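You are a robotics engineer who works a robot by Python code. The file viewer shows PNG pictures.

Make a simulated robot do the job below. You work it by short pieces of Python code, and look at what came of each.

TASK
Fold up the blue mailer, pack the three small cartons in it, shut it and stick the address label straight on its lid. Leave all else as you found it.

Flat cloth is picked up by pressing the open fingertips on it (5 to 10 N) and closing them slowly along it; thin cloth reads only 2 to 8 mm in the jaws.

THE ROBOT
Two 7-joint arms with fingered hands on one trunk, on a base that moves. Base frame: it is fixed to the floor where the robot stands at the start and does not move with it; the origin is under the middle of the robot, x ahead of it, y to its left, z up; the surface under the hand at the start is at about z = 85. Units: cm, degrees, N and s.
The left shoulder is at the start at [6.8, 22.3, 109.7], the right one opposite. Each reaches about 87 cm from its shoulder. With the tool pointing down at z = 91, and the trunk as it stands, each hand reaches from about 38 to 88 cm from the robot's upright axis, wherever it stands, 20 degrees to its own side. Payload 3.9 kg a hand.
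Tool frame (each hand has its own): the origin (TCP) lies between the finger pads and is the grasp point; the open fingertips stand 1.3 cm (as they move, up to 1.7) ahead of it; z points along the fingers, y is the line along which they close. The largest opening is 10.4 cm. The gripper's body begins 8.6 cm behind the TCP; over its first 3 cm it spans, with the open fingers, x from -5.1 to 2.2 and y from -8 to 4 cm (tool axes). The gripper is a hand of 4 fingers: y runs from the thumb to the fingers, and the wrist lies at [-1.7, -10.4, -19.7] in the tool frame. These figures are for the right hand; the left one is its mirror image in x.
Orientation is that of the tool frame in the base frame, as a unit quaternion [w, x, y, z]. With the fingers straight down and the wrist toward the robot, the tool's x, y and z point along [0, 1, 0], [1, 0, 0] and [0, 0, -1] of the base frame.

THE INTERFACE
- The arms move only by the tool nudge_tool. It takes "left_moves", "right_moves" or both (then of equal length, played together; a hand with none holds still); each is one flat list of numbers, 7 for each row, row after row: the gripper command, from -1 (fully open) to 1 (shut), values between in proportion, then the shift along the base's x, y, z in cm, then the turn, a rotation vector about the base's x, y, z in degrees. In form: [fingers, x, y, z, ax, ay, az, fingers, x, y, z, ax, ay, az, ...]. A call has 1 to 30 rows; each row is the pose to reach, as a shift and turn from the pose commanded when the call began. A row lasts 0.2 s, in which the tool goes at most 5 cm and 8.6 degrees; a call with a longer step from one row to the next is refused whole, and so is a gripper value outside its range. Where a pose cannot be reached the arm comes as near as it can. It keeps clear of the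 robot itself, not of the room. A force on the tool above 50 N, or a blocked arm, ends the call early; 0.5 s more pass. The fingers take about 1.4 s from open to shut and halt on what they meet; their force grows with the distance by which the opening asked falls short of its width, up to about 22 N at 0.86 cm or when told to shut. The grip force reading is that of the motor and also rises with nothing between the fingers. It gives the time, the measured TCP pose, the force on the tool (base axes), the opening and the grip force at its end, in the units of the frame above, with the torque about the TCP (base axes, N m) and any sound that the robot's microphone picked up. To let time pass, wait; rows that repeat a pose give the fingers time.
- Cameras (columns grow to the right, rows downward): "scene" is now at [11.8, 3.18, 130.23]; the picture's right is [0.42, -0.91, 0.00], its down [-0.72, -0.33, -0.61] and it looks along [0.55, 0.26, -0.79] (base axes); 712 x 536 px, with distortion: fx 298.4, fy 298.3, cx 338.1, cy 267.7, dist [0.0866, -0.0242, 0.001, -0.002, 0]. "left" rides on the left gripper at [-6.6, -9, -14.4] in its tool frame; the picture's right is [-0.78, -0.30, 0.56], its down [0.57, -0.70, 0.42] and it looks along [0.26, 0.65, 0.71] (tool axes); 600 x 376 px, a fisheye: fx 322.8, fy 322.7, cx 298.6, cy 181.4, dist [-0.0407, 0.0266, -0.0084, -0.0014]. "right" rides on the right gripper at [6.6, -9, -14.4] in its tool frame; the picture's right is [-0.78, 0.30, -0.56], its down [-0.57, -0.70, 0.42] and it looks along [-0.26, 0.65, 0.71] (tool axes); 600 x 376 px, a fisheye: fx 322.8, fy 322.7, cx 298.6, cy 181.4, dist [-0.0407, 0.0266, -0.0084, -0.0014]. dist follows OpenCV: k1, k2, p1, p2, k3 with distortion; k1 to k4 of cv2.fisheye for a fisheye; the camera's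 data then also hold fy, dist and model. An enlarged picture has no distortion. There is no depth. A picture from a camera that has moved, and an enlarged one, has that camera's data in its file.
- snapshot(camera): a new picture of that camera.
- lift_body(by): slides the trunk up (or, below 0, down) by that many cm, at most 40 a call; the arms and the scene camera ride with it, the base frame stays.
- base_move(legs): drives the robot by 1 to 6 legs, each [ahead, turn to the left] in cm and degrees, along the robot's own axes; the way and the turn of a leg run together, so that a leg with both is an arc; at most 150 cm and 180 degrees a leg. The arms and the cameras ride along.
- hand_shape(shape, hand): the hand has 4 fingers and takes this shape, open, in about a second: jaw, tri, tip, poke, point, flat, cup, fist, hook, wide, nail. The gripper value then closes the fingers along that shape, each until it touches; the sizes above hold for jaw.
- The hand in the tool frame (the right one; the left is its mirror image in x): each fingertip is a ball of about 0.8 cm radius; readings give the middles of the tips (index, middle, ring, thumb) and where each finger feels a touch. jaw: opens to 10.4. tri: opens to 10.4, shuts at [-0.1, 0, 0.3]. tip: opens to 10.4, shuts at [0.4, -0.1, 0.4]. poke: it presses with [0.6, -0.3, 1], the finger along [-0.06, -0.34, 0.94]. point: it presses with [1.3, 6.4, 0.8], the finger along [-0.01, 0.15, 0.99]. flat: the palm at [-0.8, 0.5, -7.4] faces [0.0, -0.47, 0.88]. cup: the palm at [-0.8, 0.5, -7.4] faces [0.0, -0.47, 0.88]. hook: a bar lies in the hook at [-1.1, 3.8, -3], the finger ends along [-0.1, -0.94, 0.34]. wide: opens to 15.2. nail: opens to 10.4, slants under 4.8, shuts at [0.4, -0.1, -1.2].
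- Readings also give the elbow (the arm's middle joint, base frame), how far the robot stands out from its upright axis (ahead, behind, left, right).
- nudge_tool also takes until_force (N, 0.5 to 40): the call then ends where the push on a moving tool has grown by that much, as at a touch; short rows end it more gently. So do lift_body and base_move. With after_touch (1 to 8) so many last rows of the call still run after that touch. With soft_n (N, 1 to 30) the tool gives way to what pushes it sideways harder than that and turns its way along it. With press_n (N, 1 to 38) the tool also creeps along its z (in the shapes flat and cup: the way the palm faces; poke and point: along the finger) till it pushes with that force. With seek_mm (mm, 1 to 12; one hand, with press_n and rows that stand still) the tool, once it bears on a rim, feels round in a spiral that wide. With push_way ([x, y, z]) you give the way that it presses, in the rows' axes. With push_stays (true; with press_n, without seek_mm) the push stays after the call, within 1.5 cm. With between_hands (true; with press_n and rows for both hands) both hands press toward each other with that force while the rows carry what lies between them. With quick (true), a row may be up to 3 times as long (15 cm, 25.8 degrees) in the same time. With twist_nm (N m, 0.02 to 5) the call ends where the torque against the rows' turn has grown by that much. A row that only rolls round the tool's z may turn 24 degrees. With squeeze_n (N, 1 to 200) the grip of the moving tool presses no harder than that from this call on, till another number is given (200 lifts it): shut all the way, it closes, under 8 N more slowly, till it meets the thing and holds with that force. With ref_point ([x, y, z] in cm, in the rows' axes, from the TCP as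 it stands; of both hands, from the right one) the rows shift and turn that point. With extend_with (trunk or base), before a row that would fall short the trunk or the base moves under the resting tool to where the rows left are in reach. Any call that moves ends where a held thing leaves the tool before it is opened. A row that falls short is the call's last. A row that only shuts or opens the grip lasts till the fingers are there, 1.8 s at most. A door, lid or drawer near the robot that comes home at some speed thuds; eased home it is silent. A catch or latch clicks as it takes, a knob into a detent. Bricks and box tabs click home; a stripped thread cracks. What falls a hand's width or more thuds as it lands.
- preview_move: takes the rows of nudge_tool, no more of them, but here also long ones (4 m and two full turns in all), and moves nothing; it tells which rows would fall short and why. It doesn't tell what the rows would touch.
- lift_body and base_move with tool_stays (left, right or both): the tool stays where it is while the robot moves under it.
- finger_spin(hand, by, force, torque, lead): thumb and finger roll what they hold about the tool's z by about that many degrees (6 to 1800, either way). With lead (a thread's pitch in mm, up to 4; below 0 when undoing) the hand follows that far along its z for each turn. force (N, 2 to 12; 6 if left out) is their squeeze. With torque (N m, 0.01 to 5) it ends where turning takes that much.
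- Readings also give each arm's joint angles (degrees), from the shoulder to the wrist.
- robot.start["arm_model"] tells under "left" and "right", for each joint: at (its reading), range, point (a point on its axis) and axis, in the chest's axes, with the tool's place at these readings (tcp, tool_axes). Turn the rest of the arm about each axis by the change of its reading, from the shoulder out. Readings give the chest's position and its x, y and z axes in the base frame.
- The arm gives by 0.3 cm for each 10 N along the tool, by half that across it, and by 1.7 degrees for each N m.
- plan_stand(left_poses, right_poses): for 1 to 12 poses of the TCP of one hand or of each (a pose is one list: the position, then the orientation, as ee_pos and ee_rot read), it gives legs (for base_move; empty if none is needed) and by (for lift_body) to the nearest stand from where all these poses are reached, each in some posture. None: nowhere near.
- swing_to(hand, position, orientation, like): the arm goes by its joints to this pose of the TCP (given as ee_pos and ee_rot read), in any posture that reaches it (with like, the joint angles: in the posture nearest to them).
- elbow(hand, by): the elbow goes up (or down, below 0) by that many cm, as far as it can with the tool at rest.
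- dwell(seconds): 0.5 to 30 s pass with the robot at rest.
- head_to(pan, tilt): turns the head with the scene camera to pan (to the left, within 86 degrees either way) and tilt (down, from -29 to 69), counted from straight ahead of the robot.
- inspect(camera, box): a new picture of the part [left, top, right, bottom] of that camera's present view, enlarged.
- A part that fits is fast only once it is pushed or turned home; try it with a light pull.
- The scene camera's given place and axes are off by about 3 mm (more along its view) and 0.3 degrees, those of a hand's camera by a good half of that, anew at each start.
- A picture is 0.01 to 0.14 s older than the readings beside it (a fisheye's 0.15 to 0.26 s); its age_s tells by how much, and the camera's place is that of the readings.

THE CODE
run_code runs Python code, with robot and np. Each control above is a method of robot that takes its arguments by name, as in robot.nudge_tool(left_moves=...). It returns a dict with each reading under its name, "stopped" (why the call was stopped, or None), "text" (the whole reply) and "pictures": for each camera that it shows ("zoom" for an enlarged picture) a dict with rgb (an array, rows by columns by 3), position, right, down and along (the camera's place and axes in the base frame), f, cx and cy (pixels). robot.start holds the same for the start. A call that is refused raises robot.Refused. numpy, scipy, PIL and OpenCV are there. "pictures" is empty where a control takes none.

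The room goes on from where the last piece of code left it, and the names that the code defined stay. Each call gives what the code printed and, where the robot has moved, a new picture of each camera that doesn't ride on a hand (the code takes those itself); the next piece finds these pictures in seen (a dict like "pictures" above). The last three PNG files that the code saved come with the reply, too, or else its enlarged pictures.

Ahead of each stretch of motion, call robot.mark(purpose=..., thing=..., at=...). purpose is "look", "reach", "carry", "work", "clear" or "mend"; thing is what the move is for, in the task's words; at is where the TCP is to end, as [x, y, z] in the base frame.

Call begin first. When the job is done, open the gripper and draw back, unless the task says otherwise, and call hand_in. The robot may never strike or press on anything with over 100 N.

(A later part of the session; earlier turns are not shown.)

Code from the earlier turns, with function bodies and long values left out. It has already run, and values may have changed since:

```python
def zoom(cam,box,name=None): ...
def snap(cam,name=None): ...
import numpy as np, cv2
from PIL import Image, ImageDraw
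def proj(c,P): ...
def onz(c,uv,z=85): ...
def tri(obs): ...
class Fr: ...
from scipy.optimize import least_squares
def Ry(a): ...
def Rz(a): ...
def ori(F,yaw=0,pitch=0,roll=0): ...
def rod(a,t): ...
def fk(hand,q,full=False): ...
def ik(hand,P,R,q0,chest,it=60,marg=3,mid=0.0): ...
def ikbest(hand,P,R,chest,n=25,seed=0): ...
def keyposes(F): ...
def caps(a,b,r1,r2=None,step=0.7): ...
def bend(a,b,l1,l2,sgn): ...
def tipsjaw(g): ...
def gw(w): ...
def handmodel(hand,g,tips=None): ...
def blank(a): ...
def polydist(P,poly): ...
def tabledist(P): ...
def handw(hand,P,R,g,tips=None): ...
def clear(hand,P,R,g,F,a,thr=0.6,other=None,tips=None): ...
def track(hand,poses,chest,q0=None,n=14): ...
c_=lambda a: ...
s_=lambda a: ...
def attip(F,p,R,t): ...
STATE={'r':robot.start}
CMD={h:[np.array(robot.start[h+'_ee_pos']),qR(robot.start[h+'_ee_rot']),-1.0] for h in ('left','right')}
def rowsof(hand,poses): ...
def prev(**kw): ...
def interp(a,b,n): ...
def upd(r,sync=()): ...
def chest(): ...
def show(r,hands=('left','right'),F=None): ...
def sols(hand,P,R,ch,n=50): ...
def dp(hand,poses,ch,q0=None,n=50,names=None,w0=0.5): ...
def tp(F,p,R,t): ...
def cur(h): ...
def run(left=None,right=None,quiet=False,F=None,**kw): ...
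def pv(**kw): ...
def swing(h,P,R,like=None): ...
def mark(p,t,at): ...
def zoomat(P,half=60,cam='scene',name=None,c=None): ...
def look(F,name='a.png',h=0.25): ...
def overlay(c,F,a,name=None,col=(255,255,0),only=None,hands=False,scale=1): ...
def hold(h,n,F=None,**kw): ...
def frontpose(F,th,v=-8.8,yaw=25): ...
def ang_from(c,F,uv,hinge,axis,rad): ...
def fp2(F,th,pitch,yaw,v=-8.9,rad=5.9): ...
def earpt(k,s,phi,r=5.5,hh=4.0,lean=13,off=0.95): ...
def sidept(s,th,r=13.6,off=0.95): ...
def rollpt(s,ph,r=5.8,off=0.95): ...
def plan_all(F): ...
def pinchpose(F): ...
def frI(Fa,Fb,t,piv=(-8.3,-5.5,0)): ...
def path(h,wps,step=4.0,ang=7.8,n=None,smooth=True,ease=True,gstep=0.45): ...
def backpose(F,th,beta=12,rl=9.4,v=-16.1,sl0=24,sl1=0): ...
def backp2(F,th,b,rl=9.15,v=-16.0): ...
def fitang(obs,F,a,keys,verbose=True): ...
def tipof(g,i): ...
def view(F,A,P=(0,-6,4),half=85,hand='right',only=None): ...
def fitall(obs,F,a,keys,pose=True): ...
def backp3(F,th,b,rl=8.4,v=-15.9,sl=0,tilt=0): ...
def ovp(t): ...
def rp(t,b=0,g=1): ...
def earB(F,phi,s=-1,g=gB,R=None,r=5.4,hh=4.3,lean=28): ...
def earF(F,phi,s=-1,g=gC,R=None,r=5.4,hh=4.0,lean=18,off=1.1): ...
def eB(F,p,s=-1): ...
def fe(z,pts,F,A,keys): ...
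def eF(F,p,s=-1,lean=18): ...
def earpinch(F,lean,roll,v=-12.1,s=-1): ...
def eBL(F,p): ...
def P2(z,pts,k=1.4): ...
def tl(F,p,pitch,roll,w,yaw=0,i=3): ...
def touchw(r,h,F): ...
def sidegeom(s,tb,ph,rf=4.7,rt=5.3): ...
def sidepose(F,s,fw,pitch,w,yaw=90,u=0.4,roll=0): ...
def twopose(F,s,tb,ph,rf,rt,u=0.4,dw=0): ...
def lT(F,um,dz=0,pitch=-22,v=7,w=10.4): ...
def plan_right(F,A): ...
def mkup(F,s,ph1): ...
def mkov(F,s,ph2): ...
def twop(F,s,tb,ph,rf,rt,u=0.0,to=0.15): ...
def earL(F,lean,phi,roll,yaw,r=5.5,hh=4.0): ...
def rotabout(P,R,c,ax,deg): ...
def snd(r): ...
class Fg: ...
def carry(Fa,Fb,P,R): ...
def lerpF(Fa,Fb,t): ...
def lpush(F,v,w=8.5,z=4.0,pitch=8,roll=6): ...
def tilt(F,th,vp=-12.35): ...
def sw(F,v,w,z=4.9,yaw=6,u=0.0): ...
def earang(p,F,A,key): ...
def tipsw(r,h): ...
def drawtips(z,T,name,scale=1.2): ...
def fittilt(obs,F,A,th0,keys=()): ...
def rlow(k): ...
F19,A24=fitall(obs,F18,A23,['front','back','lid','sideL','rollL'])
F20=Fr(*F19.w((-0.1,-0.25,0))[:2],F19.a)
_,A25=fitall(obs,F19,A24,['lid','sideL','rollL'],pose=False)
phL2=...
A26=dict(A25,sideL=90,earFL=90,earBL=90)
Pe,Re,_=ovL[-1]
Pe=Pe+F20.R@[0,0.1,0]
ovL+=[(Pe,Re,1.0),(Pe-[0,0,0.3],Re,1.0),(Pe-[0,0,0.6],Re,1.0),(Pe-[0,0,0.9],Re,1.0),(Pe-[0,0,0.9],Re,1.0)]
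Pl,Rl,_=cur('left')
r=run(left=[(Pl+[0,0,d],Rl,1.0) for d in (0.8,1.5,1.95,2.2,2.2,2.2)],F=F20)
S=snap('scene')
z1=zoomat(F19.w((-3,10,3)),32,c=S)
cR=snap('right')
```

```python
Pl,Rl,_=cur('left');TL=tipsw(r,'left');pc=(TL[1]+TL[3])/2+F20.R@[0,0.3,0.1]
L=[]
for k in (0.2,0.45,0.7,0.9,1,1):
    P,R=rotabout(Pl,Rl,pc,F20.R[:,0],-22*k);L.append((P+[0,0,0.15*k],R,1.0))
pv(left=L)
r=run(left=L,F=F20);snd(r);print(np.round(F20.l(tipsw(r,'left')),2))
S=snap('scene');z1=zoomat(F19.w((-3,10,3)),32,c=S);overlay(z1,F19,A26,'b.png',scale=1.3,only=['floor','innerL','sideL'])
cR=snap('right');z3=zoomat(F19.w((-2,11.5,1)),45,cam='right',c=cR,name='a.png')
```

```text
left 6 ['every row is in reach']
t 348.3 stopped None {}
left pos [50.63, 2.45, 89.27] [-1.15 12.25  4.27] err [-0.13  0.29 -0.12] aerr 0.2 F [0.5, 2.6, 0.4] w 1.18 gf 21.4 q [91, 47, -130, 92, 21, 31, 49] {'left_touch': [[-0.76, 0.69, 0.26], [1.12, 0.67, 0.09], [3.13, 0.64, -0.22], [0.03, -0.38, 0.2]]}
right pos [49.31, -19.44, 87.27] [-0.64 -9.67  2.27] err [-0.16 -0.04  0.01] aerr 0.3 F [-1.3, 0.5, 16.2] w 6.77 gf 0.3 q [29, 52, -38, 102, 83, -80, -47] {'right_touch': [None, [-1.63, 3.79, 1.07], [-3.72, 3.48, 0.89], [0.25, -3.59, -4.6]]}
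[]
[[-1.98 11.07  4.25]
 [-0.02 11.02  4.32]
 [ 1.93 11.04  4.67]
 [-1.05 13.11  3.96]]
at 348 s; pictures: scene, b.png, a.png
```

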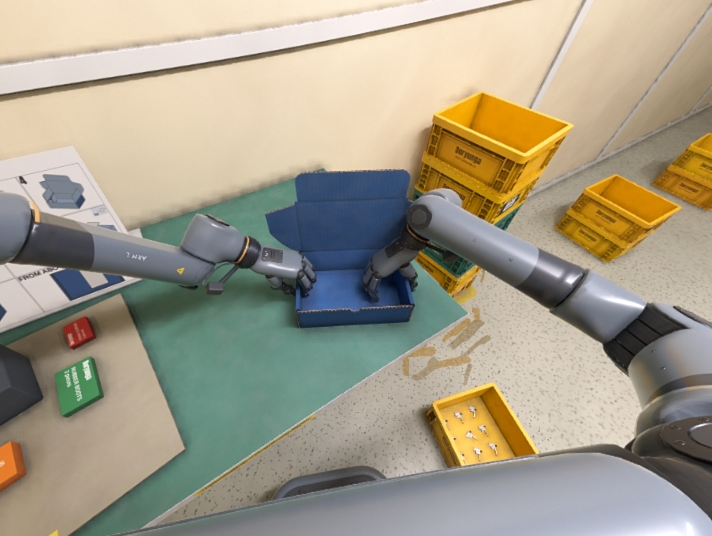

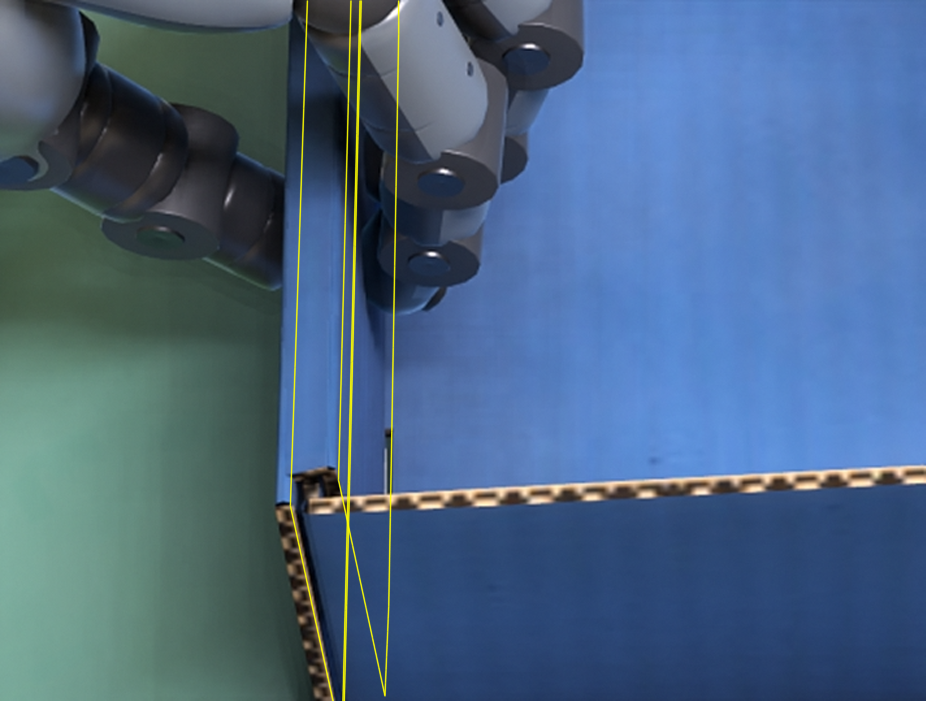

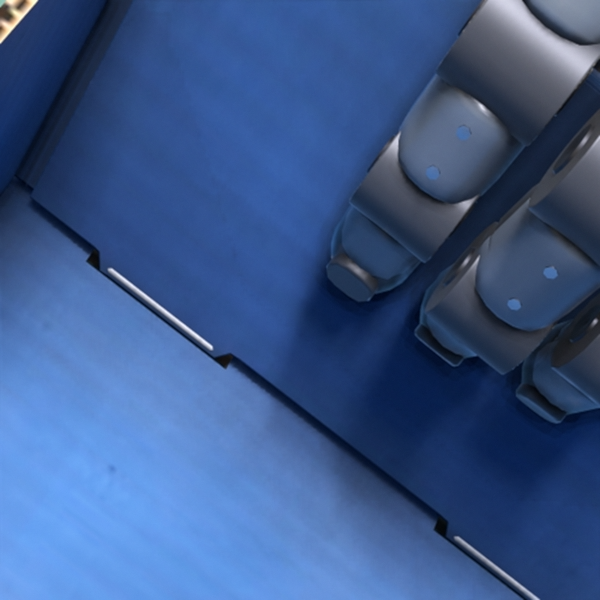

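```python
rr=STATE['r'];upd(rr,('right',));Pr,Rr,gr=cur('right')
tiR=tipsjaw(gr)[0]+[0.05,0,0.03]
Rq_=ori(F20,4,15,0);Pq=attip(F20,(-6.4,11.8,9.05),Rq_,tiR)
Pl,Rl,_=cur('left');TL=tipsw(rr,'left');pc=(TL[1]+TL[3])/2
Lr=[]
for k in (0.15,0.35,0.6,0.85,1):
    P,R=rotabout(Pl,Rl,pc,F20.R[:,0],20*k);Lr.append((P+F20.R@[0,0.1*k,-0.75*k],R,1.0))
wp=[(Pr+F20.R@[-0.3,0,2.5],Rr,gr),(F20.w((-3,-9.3,10.8)),ori(F20,82,-8,0),gr),(F20.w((-8,-3,12)),ori(F20,42,5,0),gr),(Pq+F20.R@[-0.7,-4,2.2],ori(F20,8,12,0),gr),(Pq+[0,0,1],Rq_,gr),(Pq,Rq_,gr)]
Rp_=path('right',wp,step=3.8)
oth=handw('left',Lr[-1][0],Lr[-1][1],0.8)
for p in Rp_: print(np.round(F20.l(p[0]),1),clear('right',*p,F20,dict(A26,lid=7),0.7,other=oth))
pv(right=Rp_)
```

```text
[-0.9 -9.7  4.7] ['lid/wrist 0.5', 'flapR/wrist -0.5', 'sideR/thumbM 0.3', 'spineR/thumbM 0.3']
[-2.1 -9.5  9.2] []
[-3.4 -9.1 11. ] []
[-4.5 -8.3 11.4] []
[-5.5 -7.2 11.7] []
[-6.5 -5.7 11.9] []
[-7.4 -4.2 12. ] []
[-8.2 -2.5 12. ] []
[-9.1 -0.7 11.8] []
[-10.    1.4  11.5] []
[-10.8   3.8  11. ] []
[-11.2   6.6  10.5] ['HANDS indexM/palm 2.9']
[-10.6  10.1   9.7] ['HANDS ringM/palm 2.0']
[-10.5  10.4   8.3] ['HANDS ringM/palm 1.9']
right 14 ['every row is in reach']
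at 348 s; pictures: scene
```

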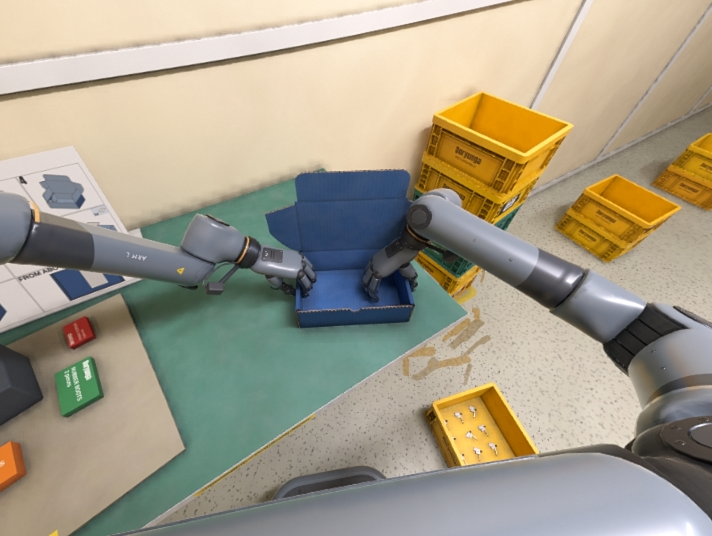

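```python
mark('work','blue mailer: left inner wall pressed home',Lr[-1][0])
r=run(left=Lr+[Lr[-1]],F=F20);snd(r);print(np.round(F20.l(tipsw(r,'left')),2))
cR=snap('right');z3=zoomat(F19.w((-2,11.5,1)),45,cam='right',c=cR,name='a.png')
```

```text
t 349.8 stopped None {'heard': 'click, click'}
left pos [50.8, 2.11, 89.07] [-0.95 11.92  4.07] err [ 0.04 -0.07  0.48] aerr 0.5 F [-0.1, 3.6, 10.2] w 1.23 gf 22.0 q [107, 34, -144, 93, 18, 24, 66] {'left_touch': [[-0.85, 0.51, 0.35], [1.1, 0.39, 0.22], None, [0.08, -0.55, 0.11]]}
right pos [49.29, -19.46, 87.27] [-0.66 -9.7   2.27] err [-0.02 -0.02  0.  ] aerr 0.3 F [-0.8, 1.2, 15.0] w 6.78 gf 0.4 q [29, 51, -38, 101, 83, -80, -47] {'right_touch': [None, [-1.62, 3.76, 1.07], [-3.7, 3.54, 0.89], [0.22, -3.54, -4.62]]}
['heard: click, click']
[[-1.72 10.91  3.79]
 [ 0.18 10.95  3.87]
 [ 2.05 10.72  4.01]
 [-0.88 13.05  4.12]]
at 350 s; pictures: scene, a.png
```

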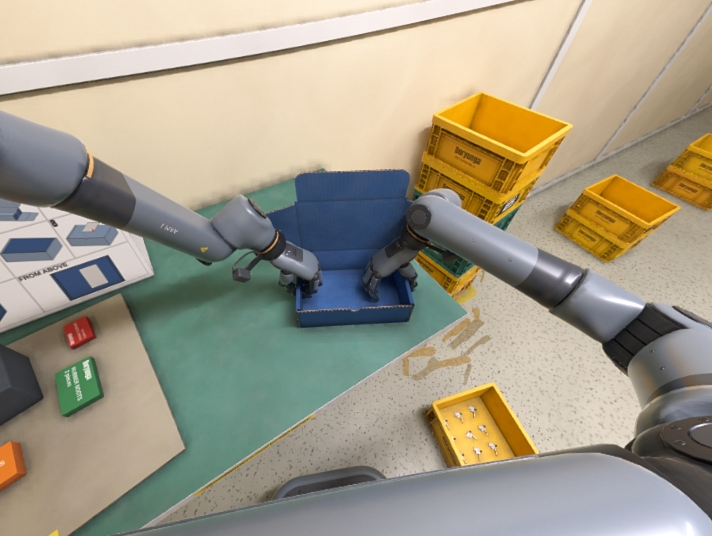

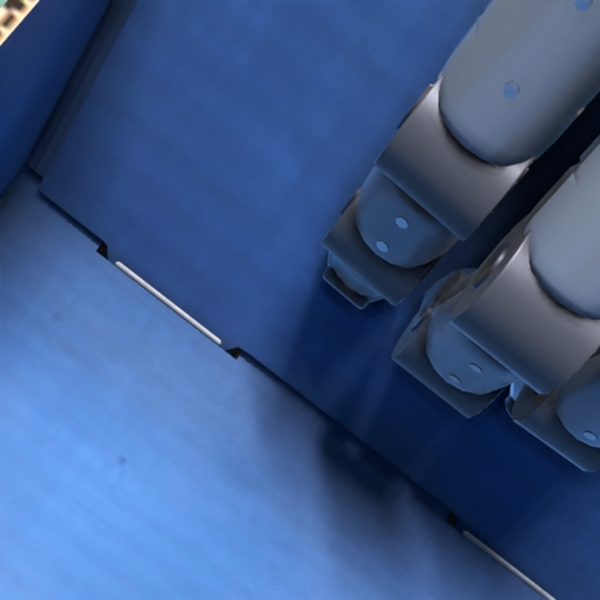

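```python
robot.mark(purpose='look',thing='three small cartons and address label',at=[round(float(x),1) for x in STATE['r']['left_ee_pos']])
r=upd(robot.head_to(pan=22,tilt=52))
S=snap('scene')
```

```text
at 351 s; pictures: scene
```

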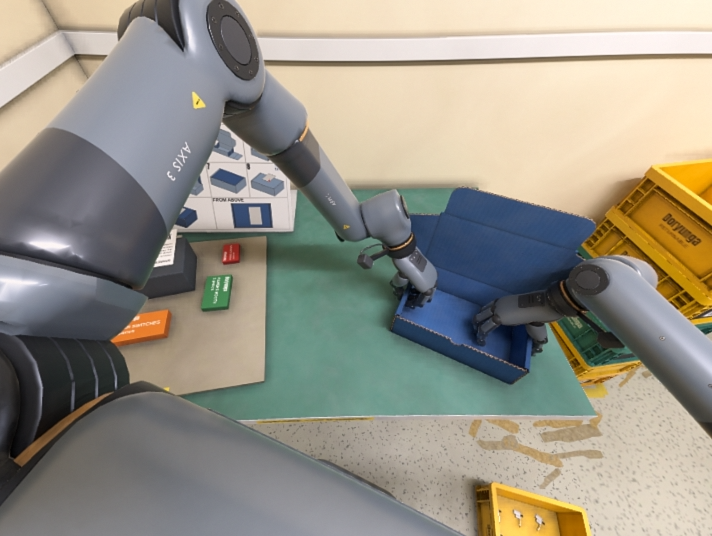

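```python
zr=zoom('scene',[205,232,260,274],'a.png')
zg=zoom('scene',[185,268,249,316],'b.png')
zo=zoom('scene',[100,296,184,359],'c.png')
```

```text
at 351 s; pictures: a.png, b.png, c.png
```

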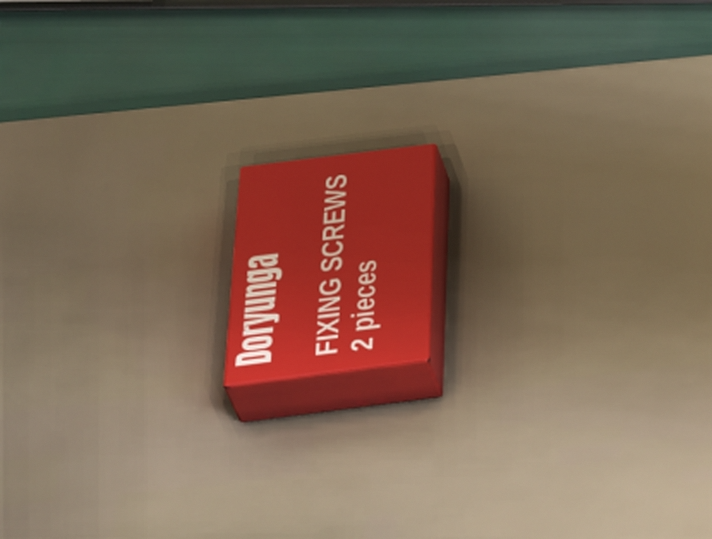

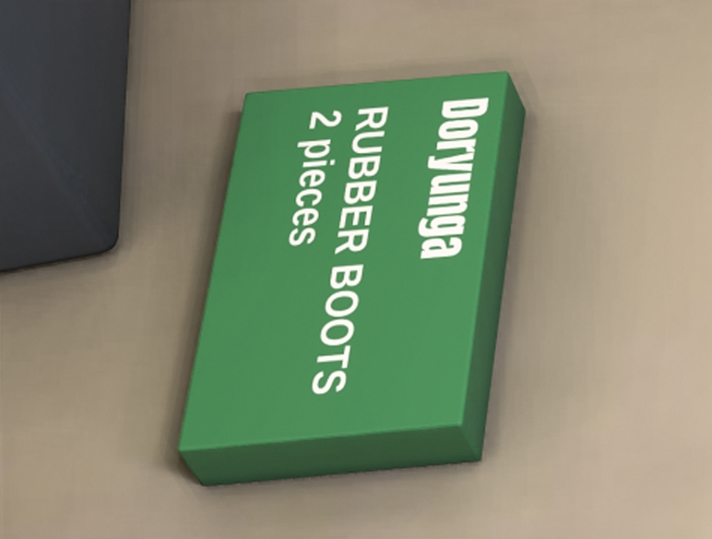

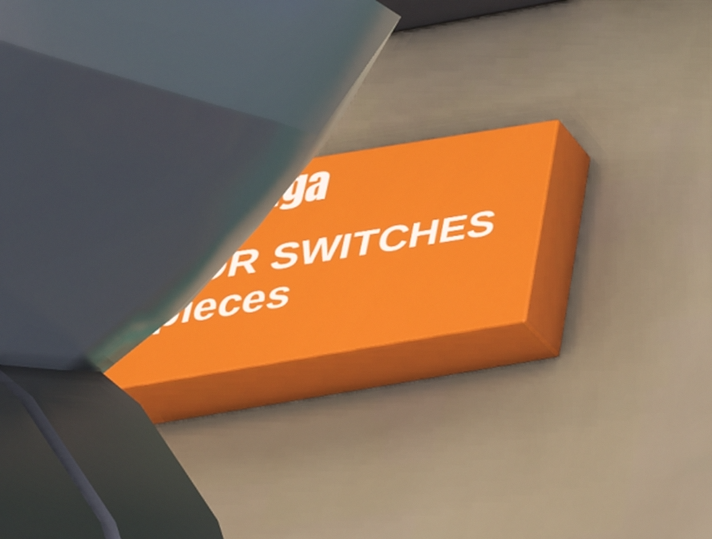

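```python
def fitbox(c,pts,x0,zb=85.2,fixL=None):
    # pts: (px,py,(su,sv,top))
    def cor(x,s):
        L=x[3] if fixL is None else fixL
        return Fr(x[0],x[1],x[2],zb).w((s[0]*L/2,s[1]*x[4]/2,s[2]*x[5]))
    res=lambda x:np.concatenate([proj(c,cor(x,s)[None])[0]-[u,v] for u,v,s in pts])
    o=least_squares(res,x0);print(np.round(o.x,2),np.round(o.fun).astype(int).tolist());return o.x
red=fitbox(zr,[(241,168,(1,1,1)),(434,144,(1,-1,1)),(430,359,(-1,-1,1)),(223,385,(-1,1,1)),(241,420,(-1,1,0)),(442,396,(-1,-1,0)),(448,180,(1,-1,0))],[50,49,25,6,3.5,1.5])
grn=fitbox(zg,[(246,94,(1,1,1)),(507,71,(1,-1,1)),(461,424,(-1,-1,1)),(179,450,(-1,1,1)),(204,485,(-1,1,0)),(481,459,(-1,-1,0)),(525,108,(1,-1,0))],[39,45,25,8.5,5,1.8])
org=fitbox(zo,[(558,120,(-1,-1,1)),(526,322,(-1,1,1)),(559,355,(-1,1,0)),(590,158,(-1,-1,0))],[25,55,115,10,5,2],fixL=10)
print(np.round(onz(zo,[(526,322),(125,388),(558,120),(315,159)],85.2+org[5]),2))
print(np.round(onz(zg,[(118,248),(0,270)],85.2),1))
```

```text
[49.61 48.44 32.03  5.98  4.    1.14] [-1, 0, 1, 0, -2, 0, 1, 1, 0, 1, 0, -2, 1, 0]
[38.08 44.31 28.43  9.05  5.61  1.41] [0, 0, 0, 0, 0, -1, 0, 0, -1, 0, 0, 0, 0, 1]
[ 2.46300e+01  5.32200e+01  1.23220e+02 -1.94561e+03  5.81000e+00
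  1.92000e+00] [0, 1, 0, -1, 0, 1, 0, -1]
[[24.93 47.42 87.12]
 [19.9  55.23 87.12]
 [29.82 50.65 87.12]
 [26.55 55.66 87.12]]
[[36.9 50.  85.2]
 [35.5 52.  85.2]]
at 351 s; pictures: none, as the robot has not moved
```

```python
zd=zoom('scene',[110,215,240,315],'a.png')
zs=zoom('scene',[205,190,300,240],'b.png')
print(S['position'])
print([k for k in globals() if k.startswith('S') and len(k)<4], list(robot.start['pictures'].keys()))
```

```text
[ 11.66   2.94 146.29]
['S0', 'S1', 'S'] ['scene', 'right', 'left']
at 351 s; pictures: a.png, b.png
```

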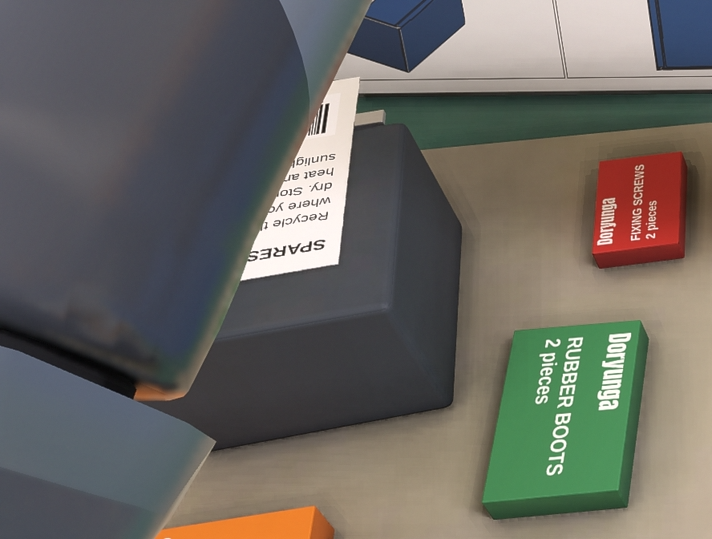

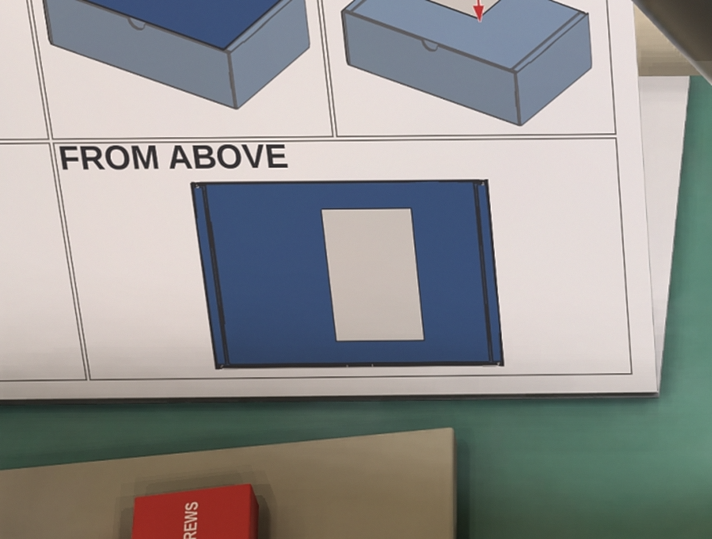

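```python
H=cv2.getPerspectiveTransform(np.float32([(192,182),(487,180),(503,365),(217,368)]),np.float32([(8,12.35),(8,-12.35),(-8,-12.35),(-8,12.35)]))
lab=cv2.perspectiveTransform(np.float32([[(321,209),(411,208),(424,340),(336,341)]]),H)[0];print(np.round(lab,2),lab.mean(0))
dsp=fitbox(zd,[(390,310,(-1,-1,1)),(406,124,(1,-1,1)),(456,404,(-1,-1,0)),(462,225,(1,-1,0))],[40,56,25,12,10,8])
FD=Fr(dsp[0],dsp[1],dsp[2],85.2);print(np.round(FD.w((-dsp[3]/2,-dsp[4]/2,dsp[5])),2),np.round(FD.w((dsp[3]/2,-dsp[4]/2,dsp[5])),2))
print(np.round(onz(zd,[(390,310),(215,335)],85.2+dsp[5]),2))
print(np.round(onz(zd,[(338,265),(244,280),(359,79),(385,111)],85.3+dsp[5]),2))
```

```text
[[ 5.66  1.85]
 [ 5.69 -5.73]
 [-5.71 -5.72]
 [-5.72  1.85]] [-0.02162457 -1.9365548 ]
[-78.43 217.79  36.05  10.95 407.15   7.13] [2, -1, 0, 0, -2, 1, 0, 0]
[36.94 49.97 92.33] [45.79 56.41 92.33]
[[36.88 50.   92.33]
 [33.14 55.81 92.33]]
[[37.95 53.55 92.43]
 [35.82 56.66 92.43]
 [47.26 60.23 92.43]
 [46.04 57.73 92.43]]
at 351 s; pictures: none, as the robot has not moved
```

```python
def boxd(W,F,L,Wd,Hh):
    Q=F.l(W)-[0,0,Hh/2];d=np.abs(Q)-[L/2,Wd/2,Hh/2]
    return np.linalg.norm(np.maximum(d,0),axis=1)+np.minimum(d.max(1),0)
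FD=Fr(*Fr(36.9,50.0,34.5).w((5.6,7,0))[:2],34.5,85.2)
OB={'disp':(FD,11.2,14,7.2),'green':(Fr(*grn[:3],85.2),*grn[3:]),'red':(Fr(*red[:3],85.2),*red[3:]),'orange':(Fr(24.65,53.2,123.2,85.2),10,5.8,1.92)}
def obclear(h,P,R,g,thr=1.0,skip=()):
    W,rad,N=handw(h,P,R,g);o=[]
    for k,v in OB.items():
        if k in skip: continue
        d=boxd(W,*v)-rad;i=d.argmin()
        if d[i]<thr:o.append('%s/%s %.1f'%(k,N[i],d[i]))
    return o
A27=dict(front=89.5,back=88.5,lid=8,earFL=90,earFR=90,earBL=90,earBR=90,sideL=90,sideR=90,rollL=180,rollR=180)
FG=OB['green'][0]
Rg=ori(FG,-90,0,-3);Pg=FG.w((-1.3,0,1.5));gg=gw(7.2)
print(obclear('left',Pg,Rg,gg,2.0),np.round(Pg+(tipsjaw(gg)*[-1,1,1])@Rg.T,2)[:,2])
rr=STATE['r'];upd(rr,('left',));Pl,Rl,_=cur('left')
CMD['left'][2]=0.3
wp=[(Pl+F20.R@[-0.3,0,3],Rl,0.25),(F20.w((-2.5,13,11.5)),ori(F20,-86,0,4),0.0),(np.array([41,30,98.]),ori(None,-72,0,0),gg),(Pg+[0,-1,7.5],Rg,gg),(Pg+[0,0,3],Rg,gg),(Pg+[0,0,0.6],Rg,gg)]
Lp=path('left',wp,step=4.4);CMD['left'][2]=1.0
for p in Lp: print(np.round(p[0],1),clear('left',*p,F20,A27,0.7),obclear('left',*p))
pv(left=Lp)
upd(rr,('right',));Pr,Rr,gr=cur('right')
Rw=(F20.w((-1,-22,19)),ori(F20,100,0,-12),gw(6))
Rp_=path('right',[(Pr+F20.R@[-0.4,0,2.5],Rr,gr),(F20.w((-1.5,-10.3,10.8)),ori(F20,92,-6,-3),gr),Rw],step=4)
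for p in Rp_: print(np.round(F20.l(p[0]),1),clear('right',*p,F20,A27,0.7))
pv(right=Rp_)
```

```text
['disp/thumbP 1.5', 'green/index 0.7'] [86.42 86.24 86.52 86.54]
[50.6  2.1 91.4] [] []
[49.8  2.7 95.4] [] []
[48.8  4.1 96.7] [] []
[47.8  6.6 97.1] [] []
[46.7  9.9 97.4] [] []
[45.5 13.9 97.7] [] []
[44.3 18.3 97.8] [] []
[43.1 22.7 97.9] [] []
[41.9 26.9 98. ] [] []
[40.8 30.7 98. ] [] []
[39.3 34.9 97.5] [] []
[37.9 38.9 96.4] [] []
[37.  42.  94.9] [] []
[36.9 43.4 92.3] [] []
[36.9 43.7 89. ] [] []
[36.9 43.7 87.3] [] ['green/index 0.8']
left 16 ['every row is in reach']
[-1.  -9.7  4.6] ['lid/wrist 0.4', 'flapR/wrist -0.6', 'sideR/thumbM 0.3', 'spineR/thumbM 0.3']
[ -1.4 -10.    8.7] []
[ -1.5 -10.7  12. ] []
[ -1.6 -12.8  14.7] []
[ -1.4 -16.2  17. ] []
[ -1.2 -19.7  18.4] []
[ -1. -22.  19.] []
right 7 ['every row is in reach']
at 351 s; pictures: scene
```

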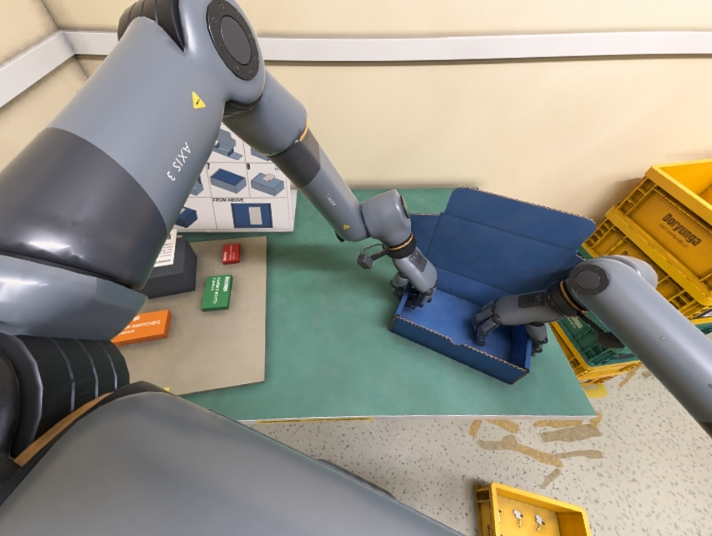

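```python
Rg=ori(FG,-90,2,-3)
mark('clear','blue mailer',Pl+[0,0,7])
CMD['left'][0]=Pl-[0,0,0.5]
r=run(left=[(Pl,Rl,0.3)],F=F20,quiet=True);print(r['stopped'],r['left_width'])
upd(r,('left',))
wp=[(Pl+F20.R@[-0.3,0,3],Rl,0.25),(F20.w((-2.5,13,11.5)),ori(F20,-86,0,4),0.0),(np.array([41,30,98.]),ori(None,-72,0,0),gg),(Pg+[0,-1,7.5],Rg,gg),(Pg+[0,0,3.5],Rg,gg)]
Lp=path('left',wp,step=4.4)
upd(r,('right',));Pr,Rr,gr=cur('right')
Rp_=path('right',[(Pr+F20.R@[-0.4,-0.3,2.5],Rr,gr),(F20.w((-1.5,-10.5,10.8)),ori(F20,92,-6,-3),gr),Rw],step=4)
CMD['right'][0]=Pr-[0,0,0.8]
mark('reach','green carton',Pg)
r=run(left=Lp,right=Rp_,F=F20)
def drawbox(c,ob,name=None,scale=1.5,im=None):
    F,L,Wd,Hh=ob
    if im is None: im=cv2.resize(c['rgb'],None,fx=scale,fy=scale).copy()
    C=np.array([[a*L/2,b*Wd/2,h*Hh] for h in(0,1) for a,b in((1,1),(1,-1),(-1,-1),(-1,1))])
    for i,j in [(0,1),(1,2),(2,3),(3,0),(4,5),(5,6),(6,7),(7,4),(0,4),(1,5),(2,6),(3,7)]:
        uv=proj(c,F.w(np.linspace(C[i],C[j],8)))*scale;cv2.polylines(im,[np.round(uv).astype(np.int32)],False,(255,255,0),1)
    if name: Image.fromarray(im).save(name)
    return im
cL=snap('left');im=None
for k in OB: im=drawbox(cL,OB[k],'a.png',im=im)
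```

```text
None 1.68
t 356.0 stopped None {}
left pos [36.95, 43.82, 90.4] [-18.24  52.33   5.4 ] err [0.02 0.12 0.2 ] aerr 0.3 F [0.1, 0.4, -0.6] w 7.11 gf 0.0 q [73, 109, -128, 100, -10, 44, 58] {}
right pos [47.83, -32.08, 103.93] [ -1.06 -22.39  18.93] err [-0.09 -0.39 -0.07] aerr 1.6 F [0.4, -0.7, 0.5] w 6.03 gf 0.1 q [8, 73, 2, 115, 108, -82, -70] {}
at 356 s; pictures: scene, a.png
```

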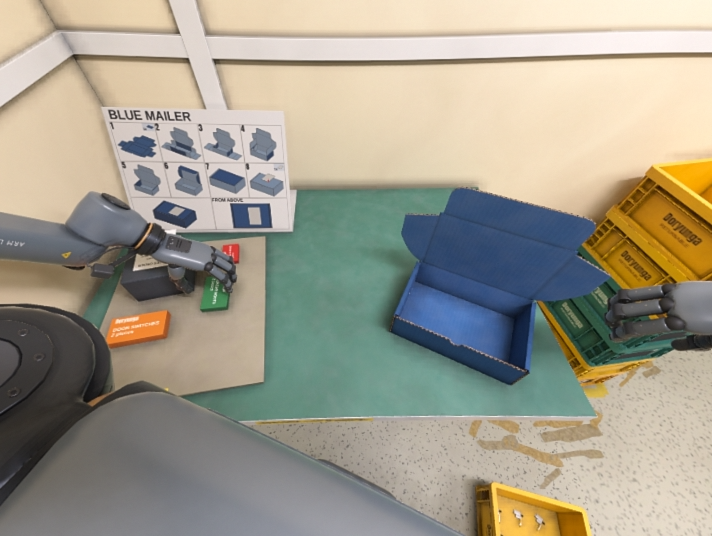

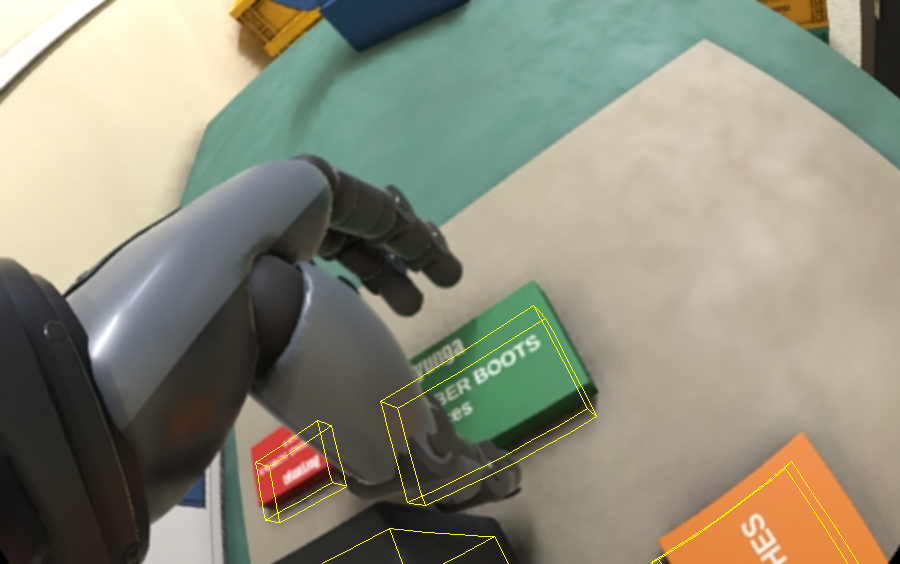

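```python
cL=snap('left');print(cL.get('age_s'))
zl=zoomat(OB['green'][0].w((-4,0,1)),70,cam='left',c=cL);drawbox(zl,OB['green'],'a.png',scale=1.3)
S=snap('scene');zo=zoom('scene',[100,296,184,359],'b.png')
zl2=zoom('left',[420,236,560,376],'c.png')
```

```text
0.188
at 356 s; pictures: a.png, b.png, c.png
```

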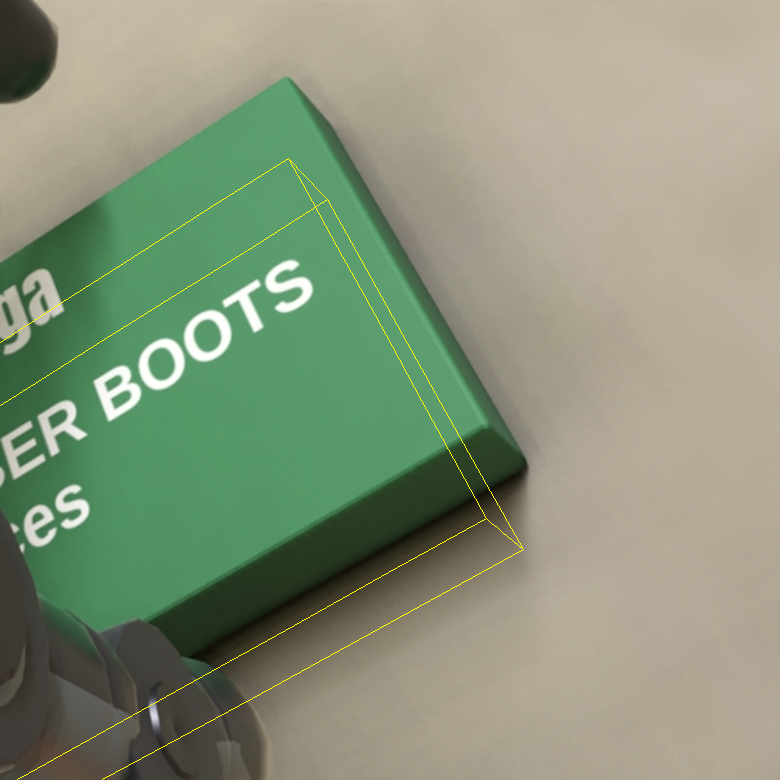

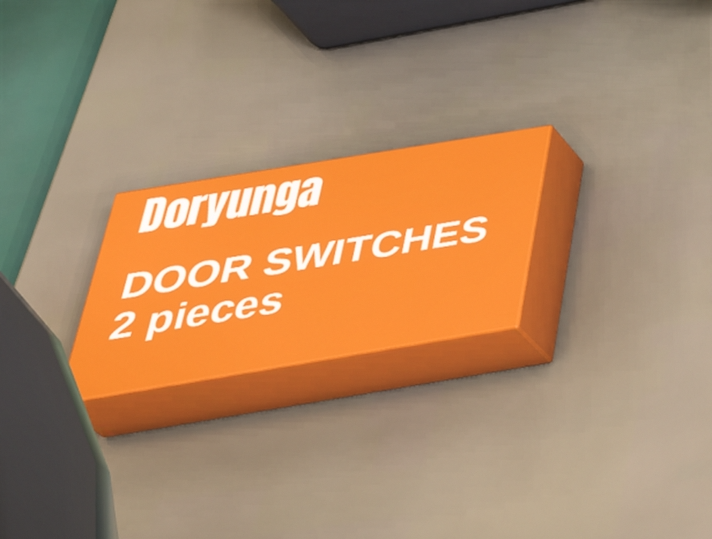

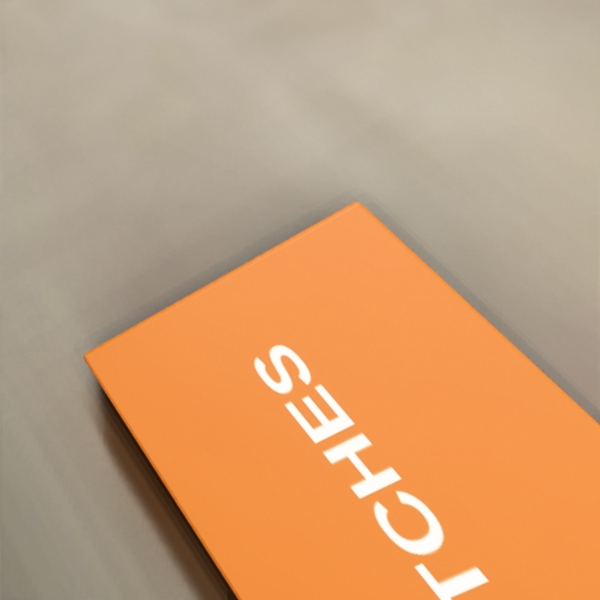

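```python
k=1.3
for n,(a,b) in dict(g_nr_top=((288,77),(461,424)),g_nl_top=((489,425),(179,450)),g_nl_bot=((528,465),(204,485)),g_nr_bot=((331,122),(481,459))).items():
    p,e=tri([(zl,np.array(a)/k),(zg,b)]);print(n,np.round(p,2),np.round(e,2))
for n,(a,b) in dict(o_a=((358,202),(519,327)),o_b=((84,357),(552,125))).items():
    p,e=tri([(zl2,a),(zo,b)]);print(n,np.round(p,2),np.round(e,2))
print(np.round(OB['green'][0].w([(-4.52,-2.8,1.41),(-4.52,2.8,1.41)]),2))
org=fitbox(zo,[(552,125,(-1,-1,1)),(519,327,(-1,1,1)),(552,361,(-1,1,0)),(584,163,(-1,-1,0)),(117,193,(1,-1,1)),(105,437,(1,1,0))],[25,55,115,10,5,2])
print(S['position'],STATE['r']['chest position'],STATE['r']['chest axes'])
```

```text
g_nr_top [35.01 39.05 87.65] [0. 0.]
g_nl_top [32.39 43.89 87.67] [0. 0.]
g_nl_bot [32.4  43.91 86.23] [0.02 0.02]
g_nr_bot [34.99 39.03 86.27] [0.02 0.02]
o_a [24.69 46.66 88.18] [0.02 0.02]
o_b [29.49 49.8  88.16] [0.01 0.01]
[[35.44 39.7  86.61]
 [32.77 44.62 86.61]]
[ 24.48  53.49 122.88  10.61   5.81   1.96] [0, 0, -1, 0, 1, 0, 0, -1, 0, 1, 0, 0]
[ 11.97   2.81 146.31] [0.09, -0.0, 125.73] [[1.0, 0.0, 0.0], [0.0, 1.0, 0.0], [0.0, 0.0, 1.0]]
at 356 s; pictures: none, as the robot has not moved
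```

```python
ZB=86.25
red=fitbox(zr,[(241,168,(1,1,1)),(434,144,(1,-1,1)),(430,359,(-1,-1,1)),(223,385,(-1,1,1)),(241,420,(-1,1,0)),(442,396,(-1,-1,0)),(448,180,(1,-1,0))],red,zb=ZB)
grn=fitbox(zg,[(246,94,(1,1,1)),(507,71,(1,-1,1)),(461,424,(-1,-1,1)),(179,450,(-1,1,1)),(204,485,(-1,1,0)),(481,459,(-1,-1,0)),(525,108,(1,-1,0))],grn,zb=ZB)
org=fitbox(zo,[(552,125,(-1,-1,1)),(519,327,(-1,1,1)),(552,361,(-1,1,0)),(584,163,(-1,-1,0)),(117,193,(1,-1,1)),(105,437,(1,1,0))],org,zb=ZB)
dsp=fitbox(zd,[(390,310,(-1,-1,1)),(406,124,(1,-1,1)),(456,404,(-1,-1,0)),(462,225,(1,-1,0))],[40,56,25,12,10,8],zb=ZB)
c0=Fr(*dsp[:3],ZB).w((-dsp[3]/2,-dsp[4]/2,0));print(c0)
FD=Fr(*Fr(c0[0],c0[1],34.5).w((5.5,6.5,0))[:2],34.5,ZB)
OB={'disp':(FD,11,13,7.05),'green':(Fr(*grn[:3],ZB),*grn[3:]),'red':(Fr(*red[:3],ZB),*red[3:]),'orange':(Fr(*org[:3],ZB),*org[3:])}
im=None
for k in OB: im=drawbox(cL,OB[k],'a.png',im=im)
FG=OB['green'][0];Rg=ori(FG,-90,2,-3);Pg=FG.w((-1.3,0,1.42));print(Pg,obclear('left',Pg,Rg,gg,2.0))
```

```text
[48.95 47.66 32.03  5.87  3.93  1.12] [-1, 0, 1, 0, -2, 0, 1, 1, 0, 1, 0, -2, 1, 0]
[37.62 43.6  28.43  8.9   5.51  1.39] [0, 0, 0, 0, 0, -1, 0, 0, -1, 0, 0, 0, 0, 1]
[ 24.27  52.62 122.88  10.43   5.71   1.93] [0, 0, -1, 0, 1, 0, 0, -1, 0, 1, 0, 0]
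[ 59.57  26.62  36.05  10.76 -63.6    7.01] [2, -1, 0, 0, -2, 1, 0, 0]
[36.50693086 49.16515754 86.25      ]
[36.4796827  42.98447137 87.67      ] ['disp/thumbP 1.4', 'green/index 0.8']
at 356 s; pictures: a.png
```

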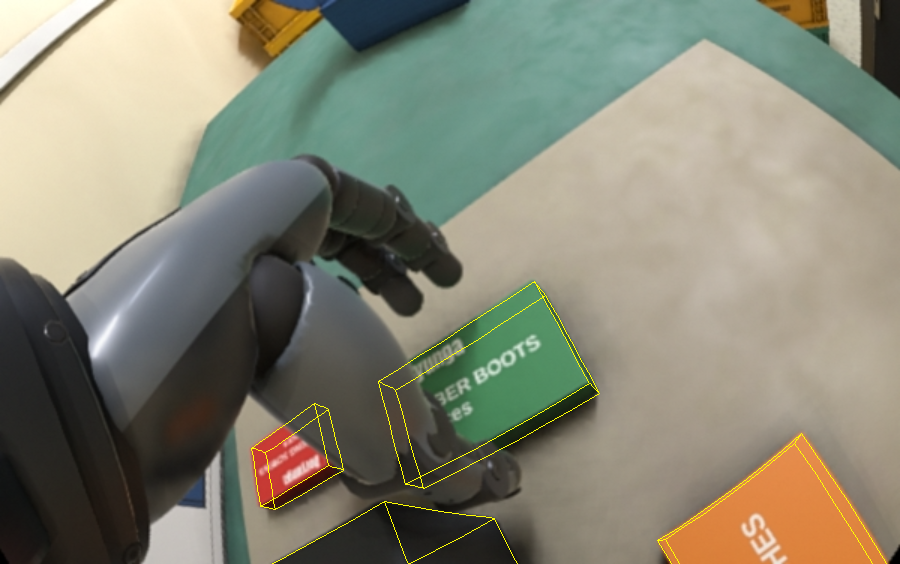

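```python
print(STATE['r']['left_elbow'],np.round(onz(S,[(85,318),(110,280)],85),1))
upd(STATE['r'],('left',))
r=run(left=[(Pg+[0,0,1.5],Rg,gg),(Pg+[0,0,0.6],Rg,gg),(Pg+[0,0,0.2],Rg,gg),(Pg+[0,0,0.0],Rg,gg),(Pg+[0,0,-0.15],Rg,gg)],until_force=2.5)
print(np.round(tipsw(r,'left'),2))
```

```text
[9.45, 49.89, 133.58] [[22.6 67.2 85. ]
 [32.4 70.6 85. ]]
t 357.9 stopped None {}
left pos [36.5, 43.04, 87.26]  err [ 0.02  0.06 -0.26] aerr 0.4 F [0.2, 0.0, -0.5] w 7.11 gf 0.0 q [66, 106, -125, 100, -6, 41, 54] {}
right pos [47.83, -32.08, 103.95]  err [-0.09 -0.39 -0.05] aerr 1.6 F [0.5, -0.3, 0.6] w 6.03 gf 0.1 q [9, 74, 2, 115, 108, -82, -70] {}
[[37.63 38.74 87.04]
 [39.48 39.73 86.91]
 [41.55 40.75 87.23]
 [34.33 47.02 86.84]]
at 358 s; pictures: scene
```

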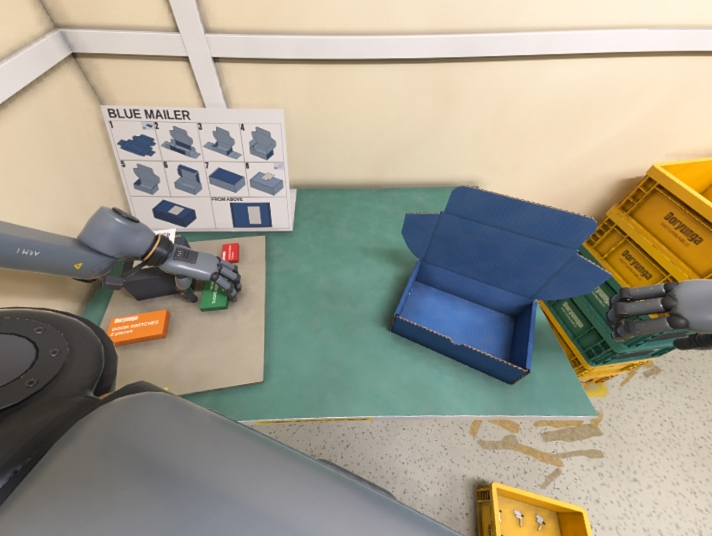

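```python
P,R,g=cur('left')
r=run(left=[(P-[0,0,0.15],R,g),(P-[0,0,0.3],R,g)],until_force=2.0)
print(np.round(tipsw(r,'left'),2))
P,R,g=cur('left')
if r['stopped'] or r.get('left_touch'): P=P+[0,0,0.1]
r=run(left=[(P,R,1.0)],squeeze_n=11)
print(np.round(tipsw(r,'left'),2))
cL=snap('left');im=None
for k in OB: im=drawbox(cL,OB[k],'a.png',im=im)
```

```text
t 358.9 stopped stopped in row 2 (left hand): the force on the tool changed by as much as was asked; the commanded pose now lies on the row's line, as far along as the tool got {}
left pos [36.51, 42.91, 87.24]  err [0. 0. 0.] aerr 0.0 F [0.4, -0.2, -0.5] w 7.12 gf 0.1 q [66, 106, -125, 100, -5, 40, 54] {}
right pos [47.83, -32.08, 103.92]  err [-0.09 -0.39 -0.08] aerr 1.6 F [-0.1, -1.0, -0.6] w 6.03 gf 0.0 q [9, 74, 2, 115, 108, -82, -70] {}
[[37.64 38.61 87.01]
 [39.49 39.6  86.88]
 [41.56 40.62 87.19]
 [34.34 46.89 86.83]]
t 359.6 stopped None {}
left pos [36.51, 42.92, 87.3]  err [ 0.    0.01 -0.04] aerr 0.2 F [-0.4, 0.0, -1.0] w 5.95 gf 0.1 q [66, 106, -125, 100, -6, 41, 54] {}
right pos [47.83, -32.08, 103.93]  err [-0.09 -0.39 -0.07] aerr 1.6 F [-0.3, -0.4, -0.7] w 6.03 gf 0.0 q [9, 74, 2, 115, 108, -82, -70] {}
[[37.37 39.18 87.12]
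 [39.18 40.17 86.97]
 [41.26 41.22 87.22]
 [34.7  46.29 86.82]]
at 360 s; pictures: scene, a.png
```

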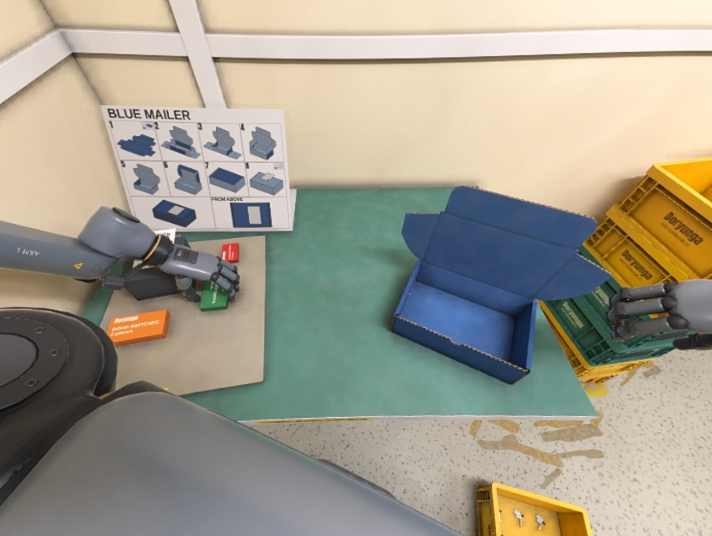

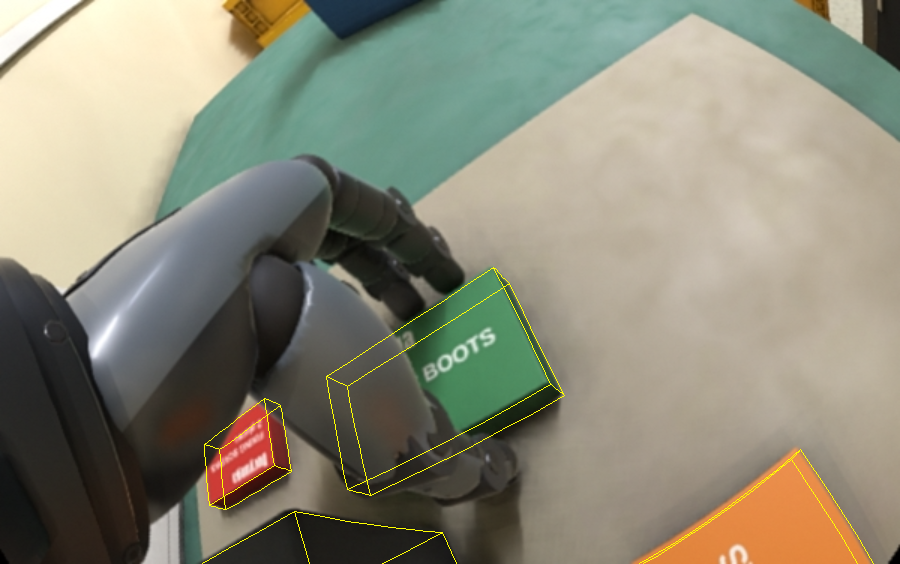

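```python
r=upd(robot.dwell(seconds=0.5));show(r);print(np.round(tipsw(r,'left'),2))
S=snap('scene');z=zoomat(F19.w((0,0,8)),110,c=S);overlay(z,F19,A27,'a.png',scale=1.4)
gh=gw(5.6)
for v in (-5,-4.6,-4.2):
    print(v,clear('left',F20.w((-1.5,v,1.6)),ori(F20,-90,2,-3),gw(6.8),F20,A27,1.0))
```

```text
t 360.2 stopped None {}
left pos [36.52, 42.93, 87.3]  err [ 0.01  0.02 -0.04] aerr 0.2 F [-1.0, 0.5, -0.4] w 5.2 gf 10.5 q [66, 106, -125, 100, -6, 41, 54] {'left_mean force': [-0.02, -0.1, 0.0], 'left_touch': [[-1.03, 2.53, 0.4], [1.1, 2.57, 0.41], [3.21, 2.6, 0.12], [-0.05, -3.01, 0.31]]}
right pos [47.83, -32.09, 103.93]  err [-0.09 -0.4  -0.07] aerr 1.6 F [0.6, 0.2, 0.7] w 6.03 gf 0.0 q [9, 74, 2, 115, 108, -82, -70] {'right_mean force': [0.28, -0.11, -0.12]}
[[37.16 39.62 87.08]
 [39.1  40.56 86.98]
 [40.89 41.6  87.17]
 [34.82 46.08 86.92]]
-5 ['floor/thumb 0.3', 'lid/wrist 0.4', 'tuck/wrist 0.5', 'earBR/ringP 0.6', 'sideR/ringP 0.9', 'innerR/ringP 0.2', 'table/thumb 0.5']
-4.6 ['floor/thumb 0.3', 'lid/wrist 0.4', 'tuck/wrist 0.5', 'innerR/ringP 0.6', 'table/thumb 0.5']
-4.2 ['floor/thumb 0.3', 'lid/wrist 0.4', 'tuck/wrist 0.5', 'table/thumb 0.5']
at 360 s; pictures: scene, a.png
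```

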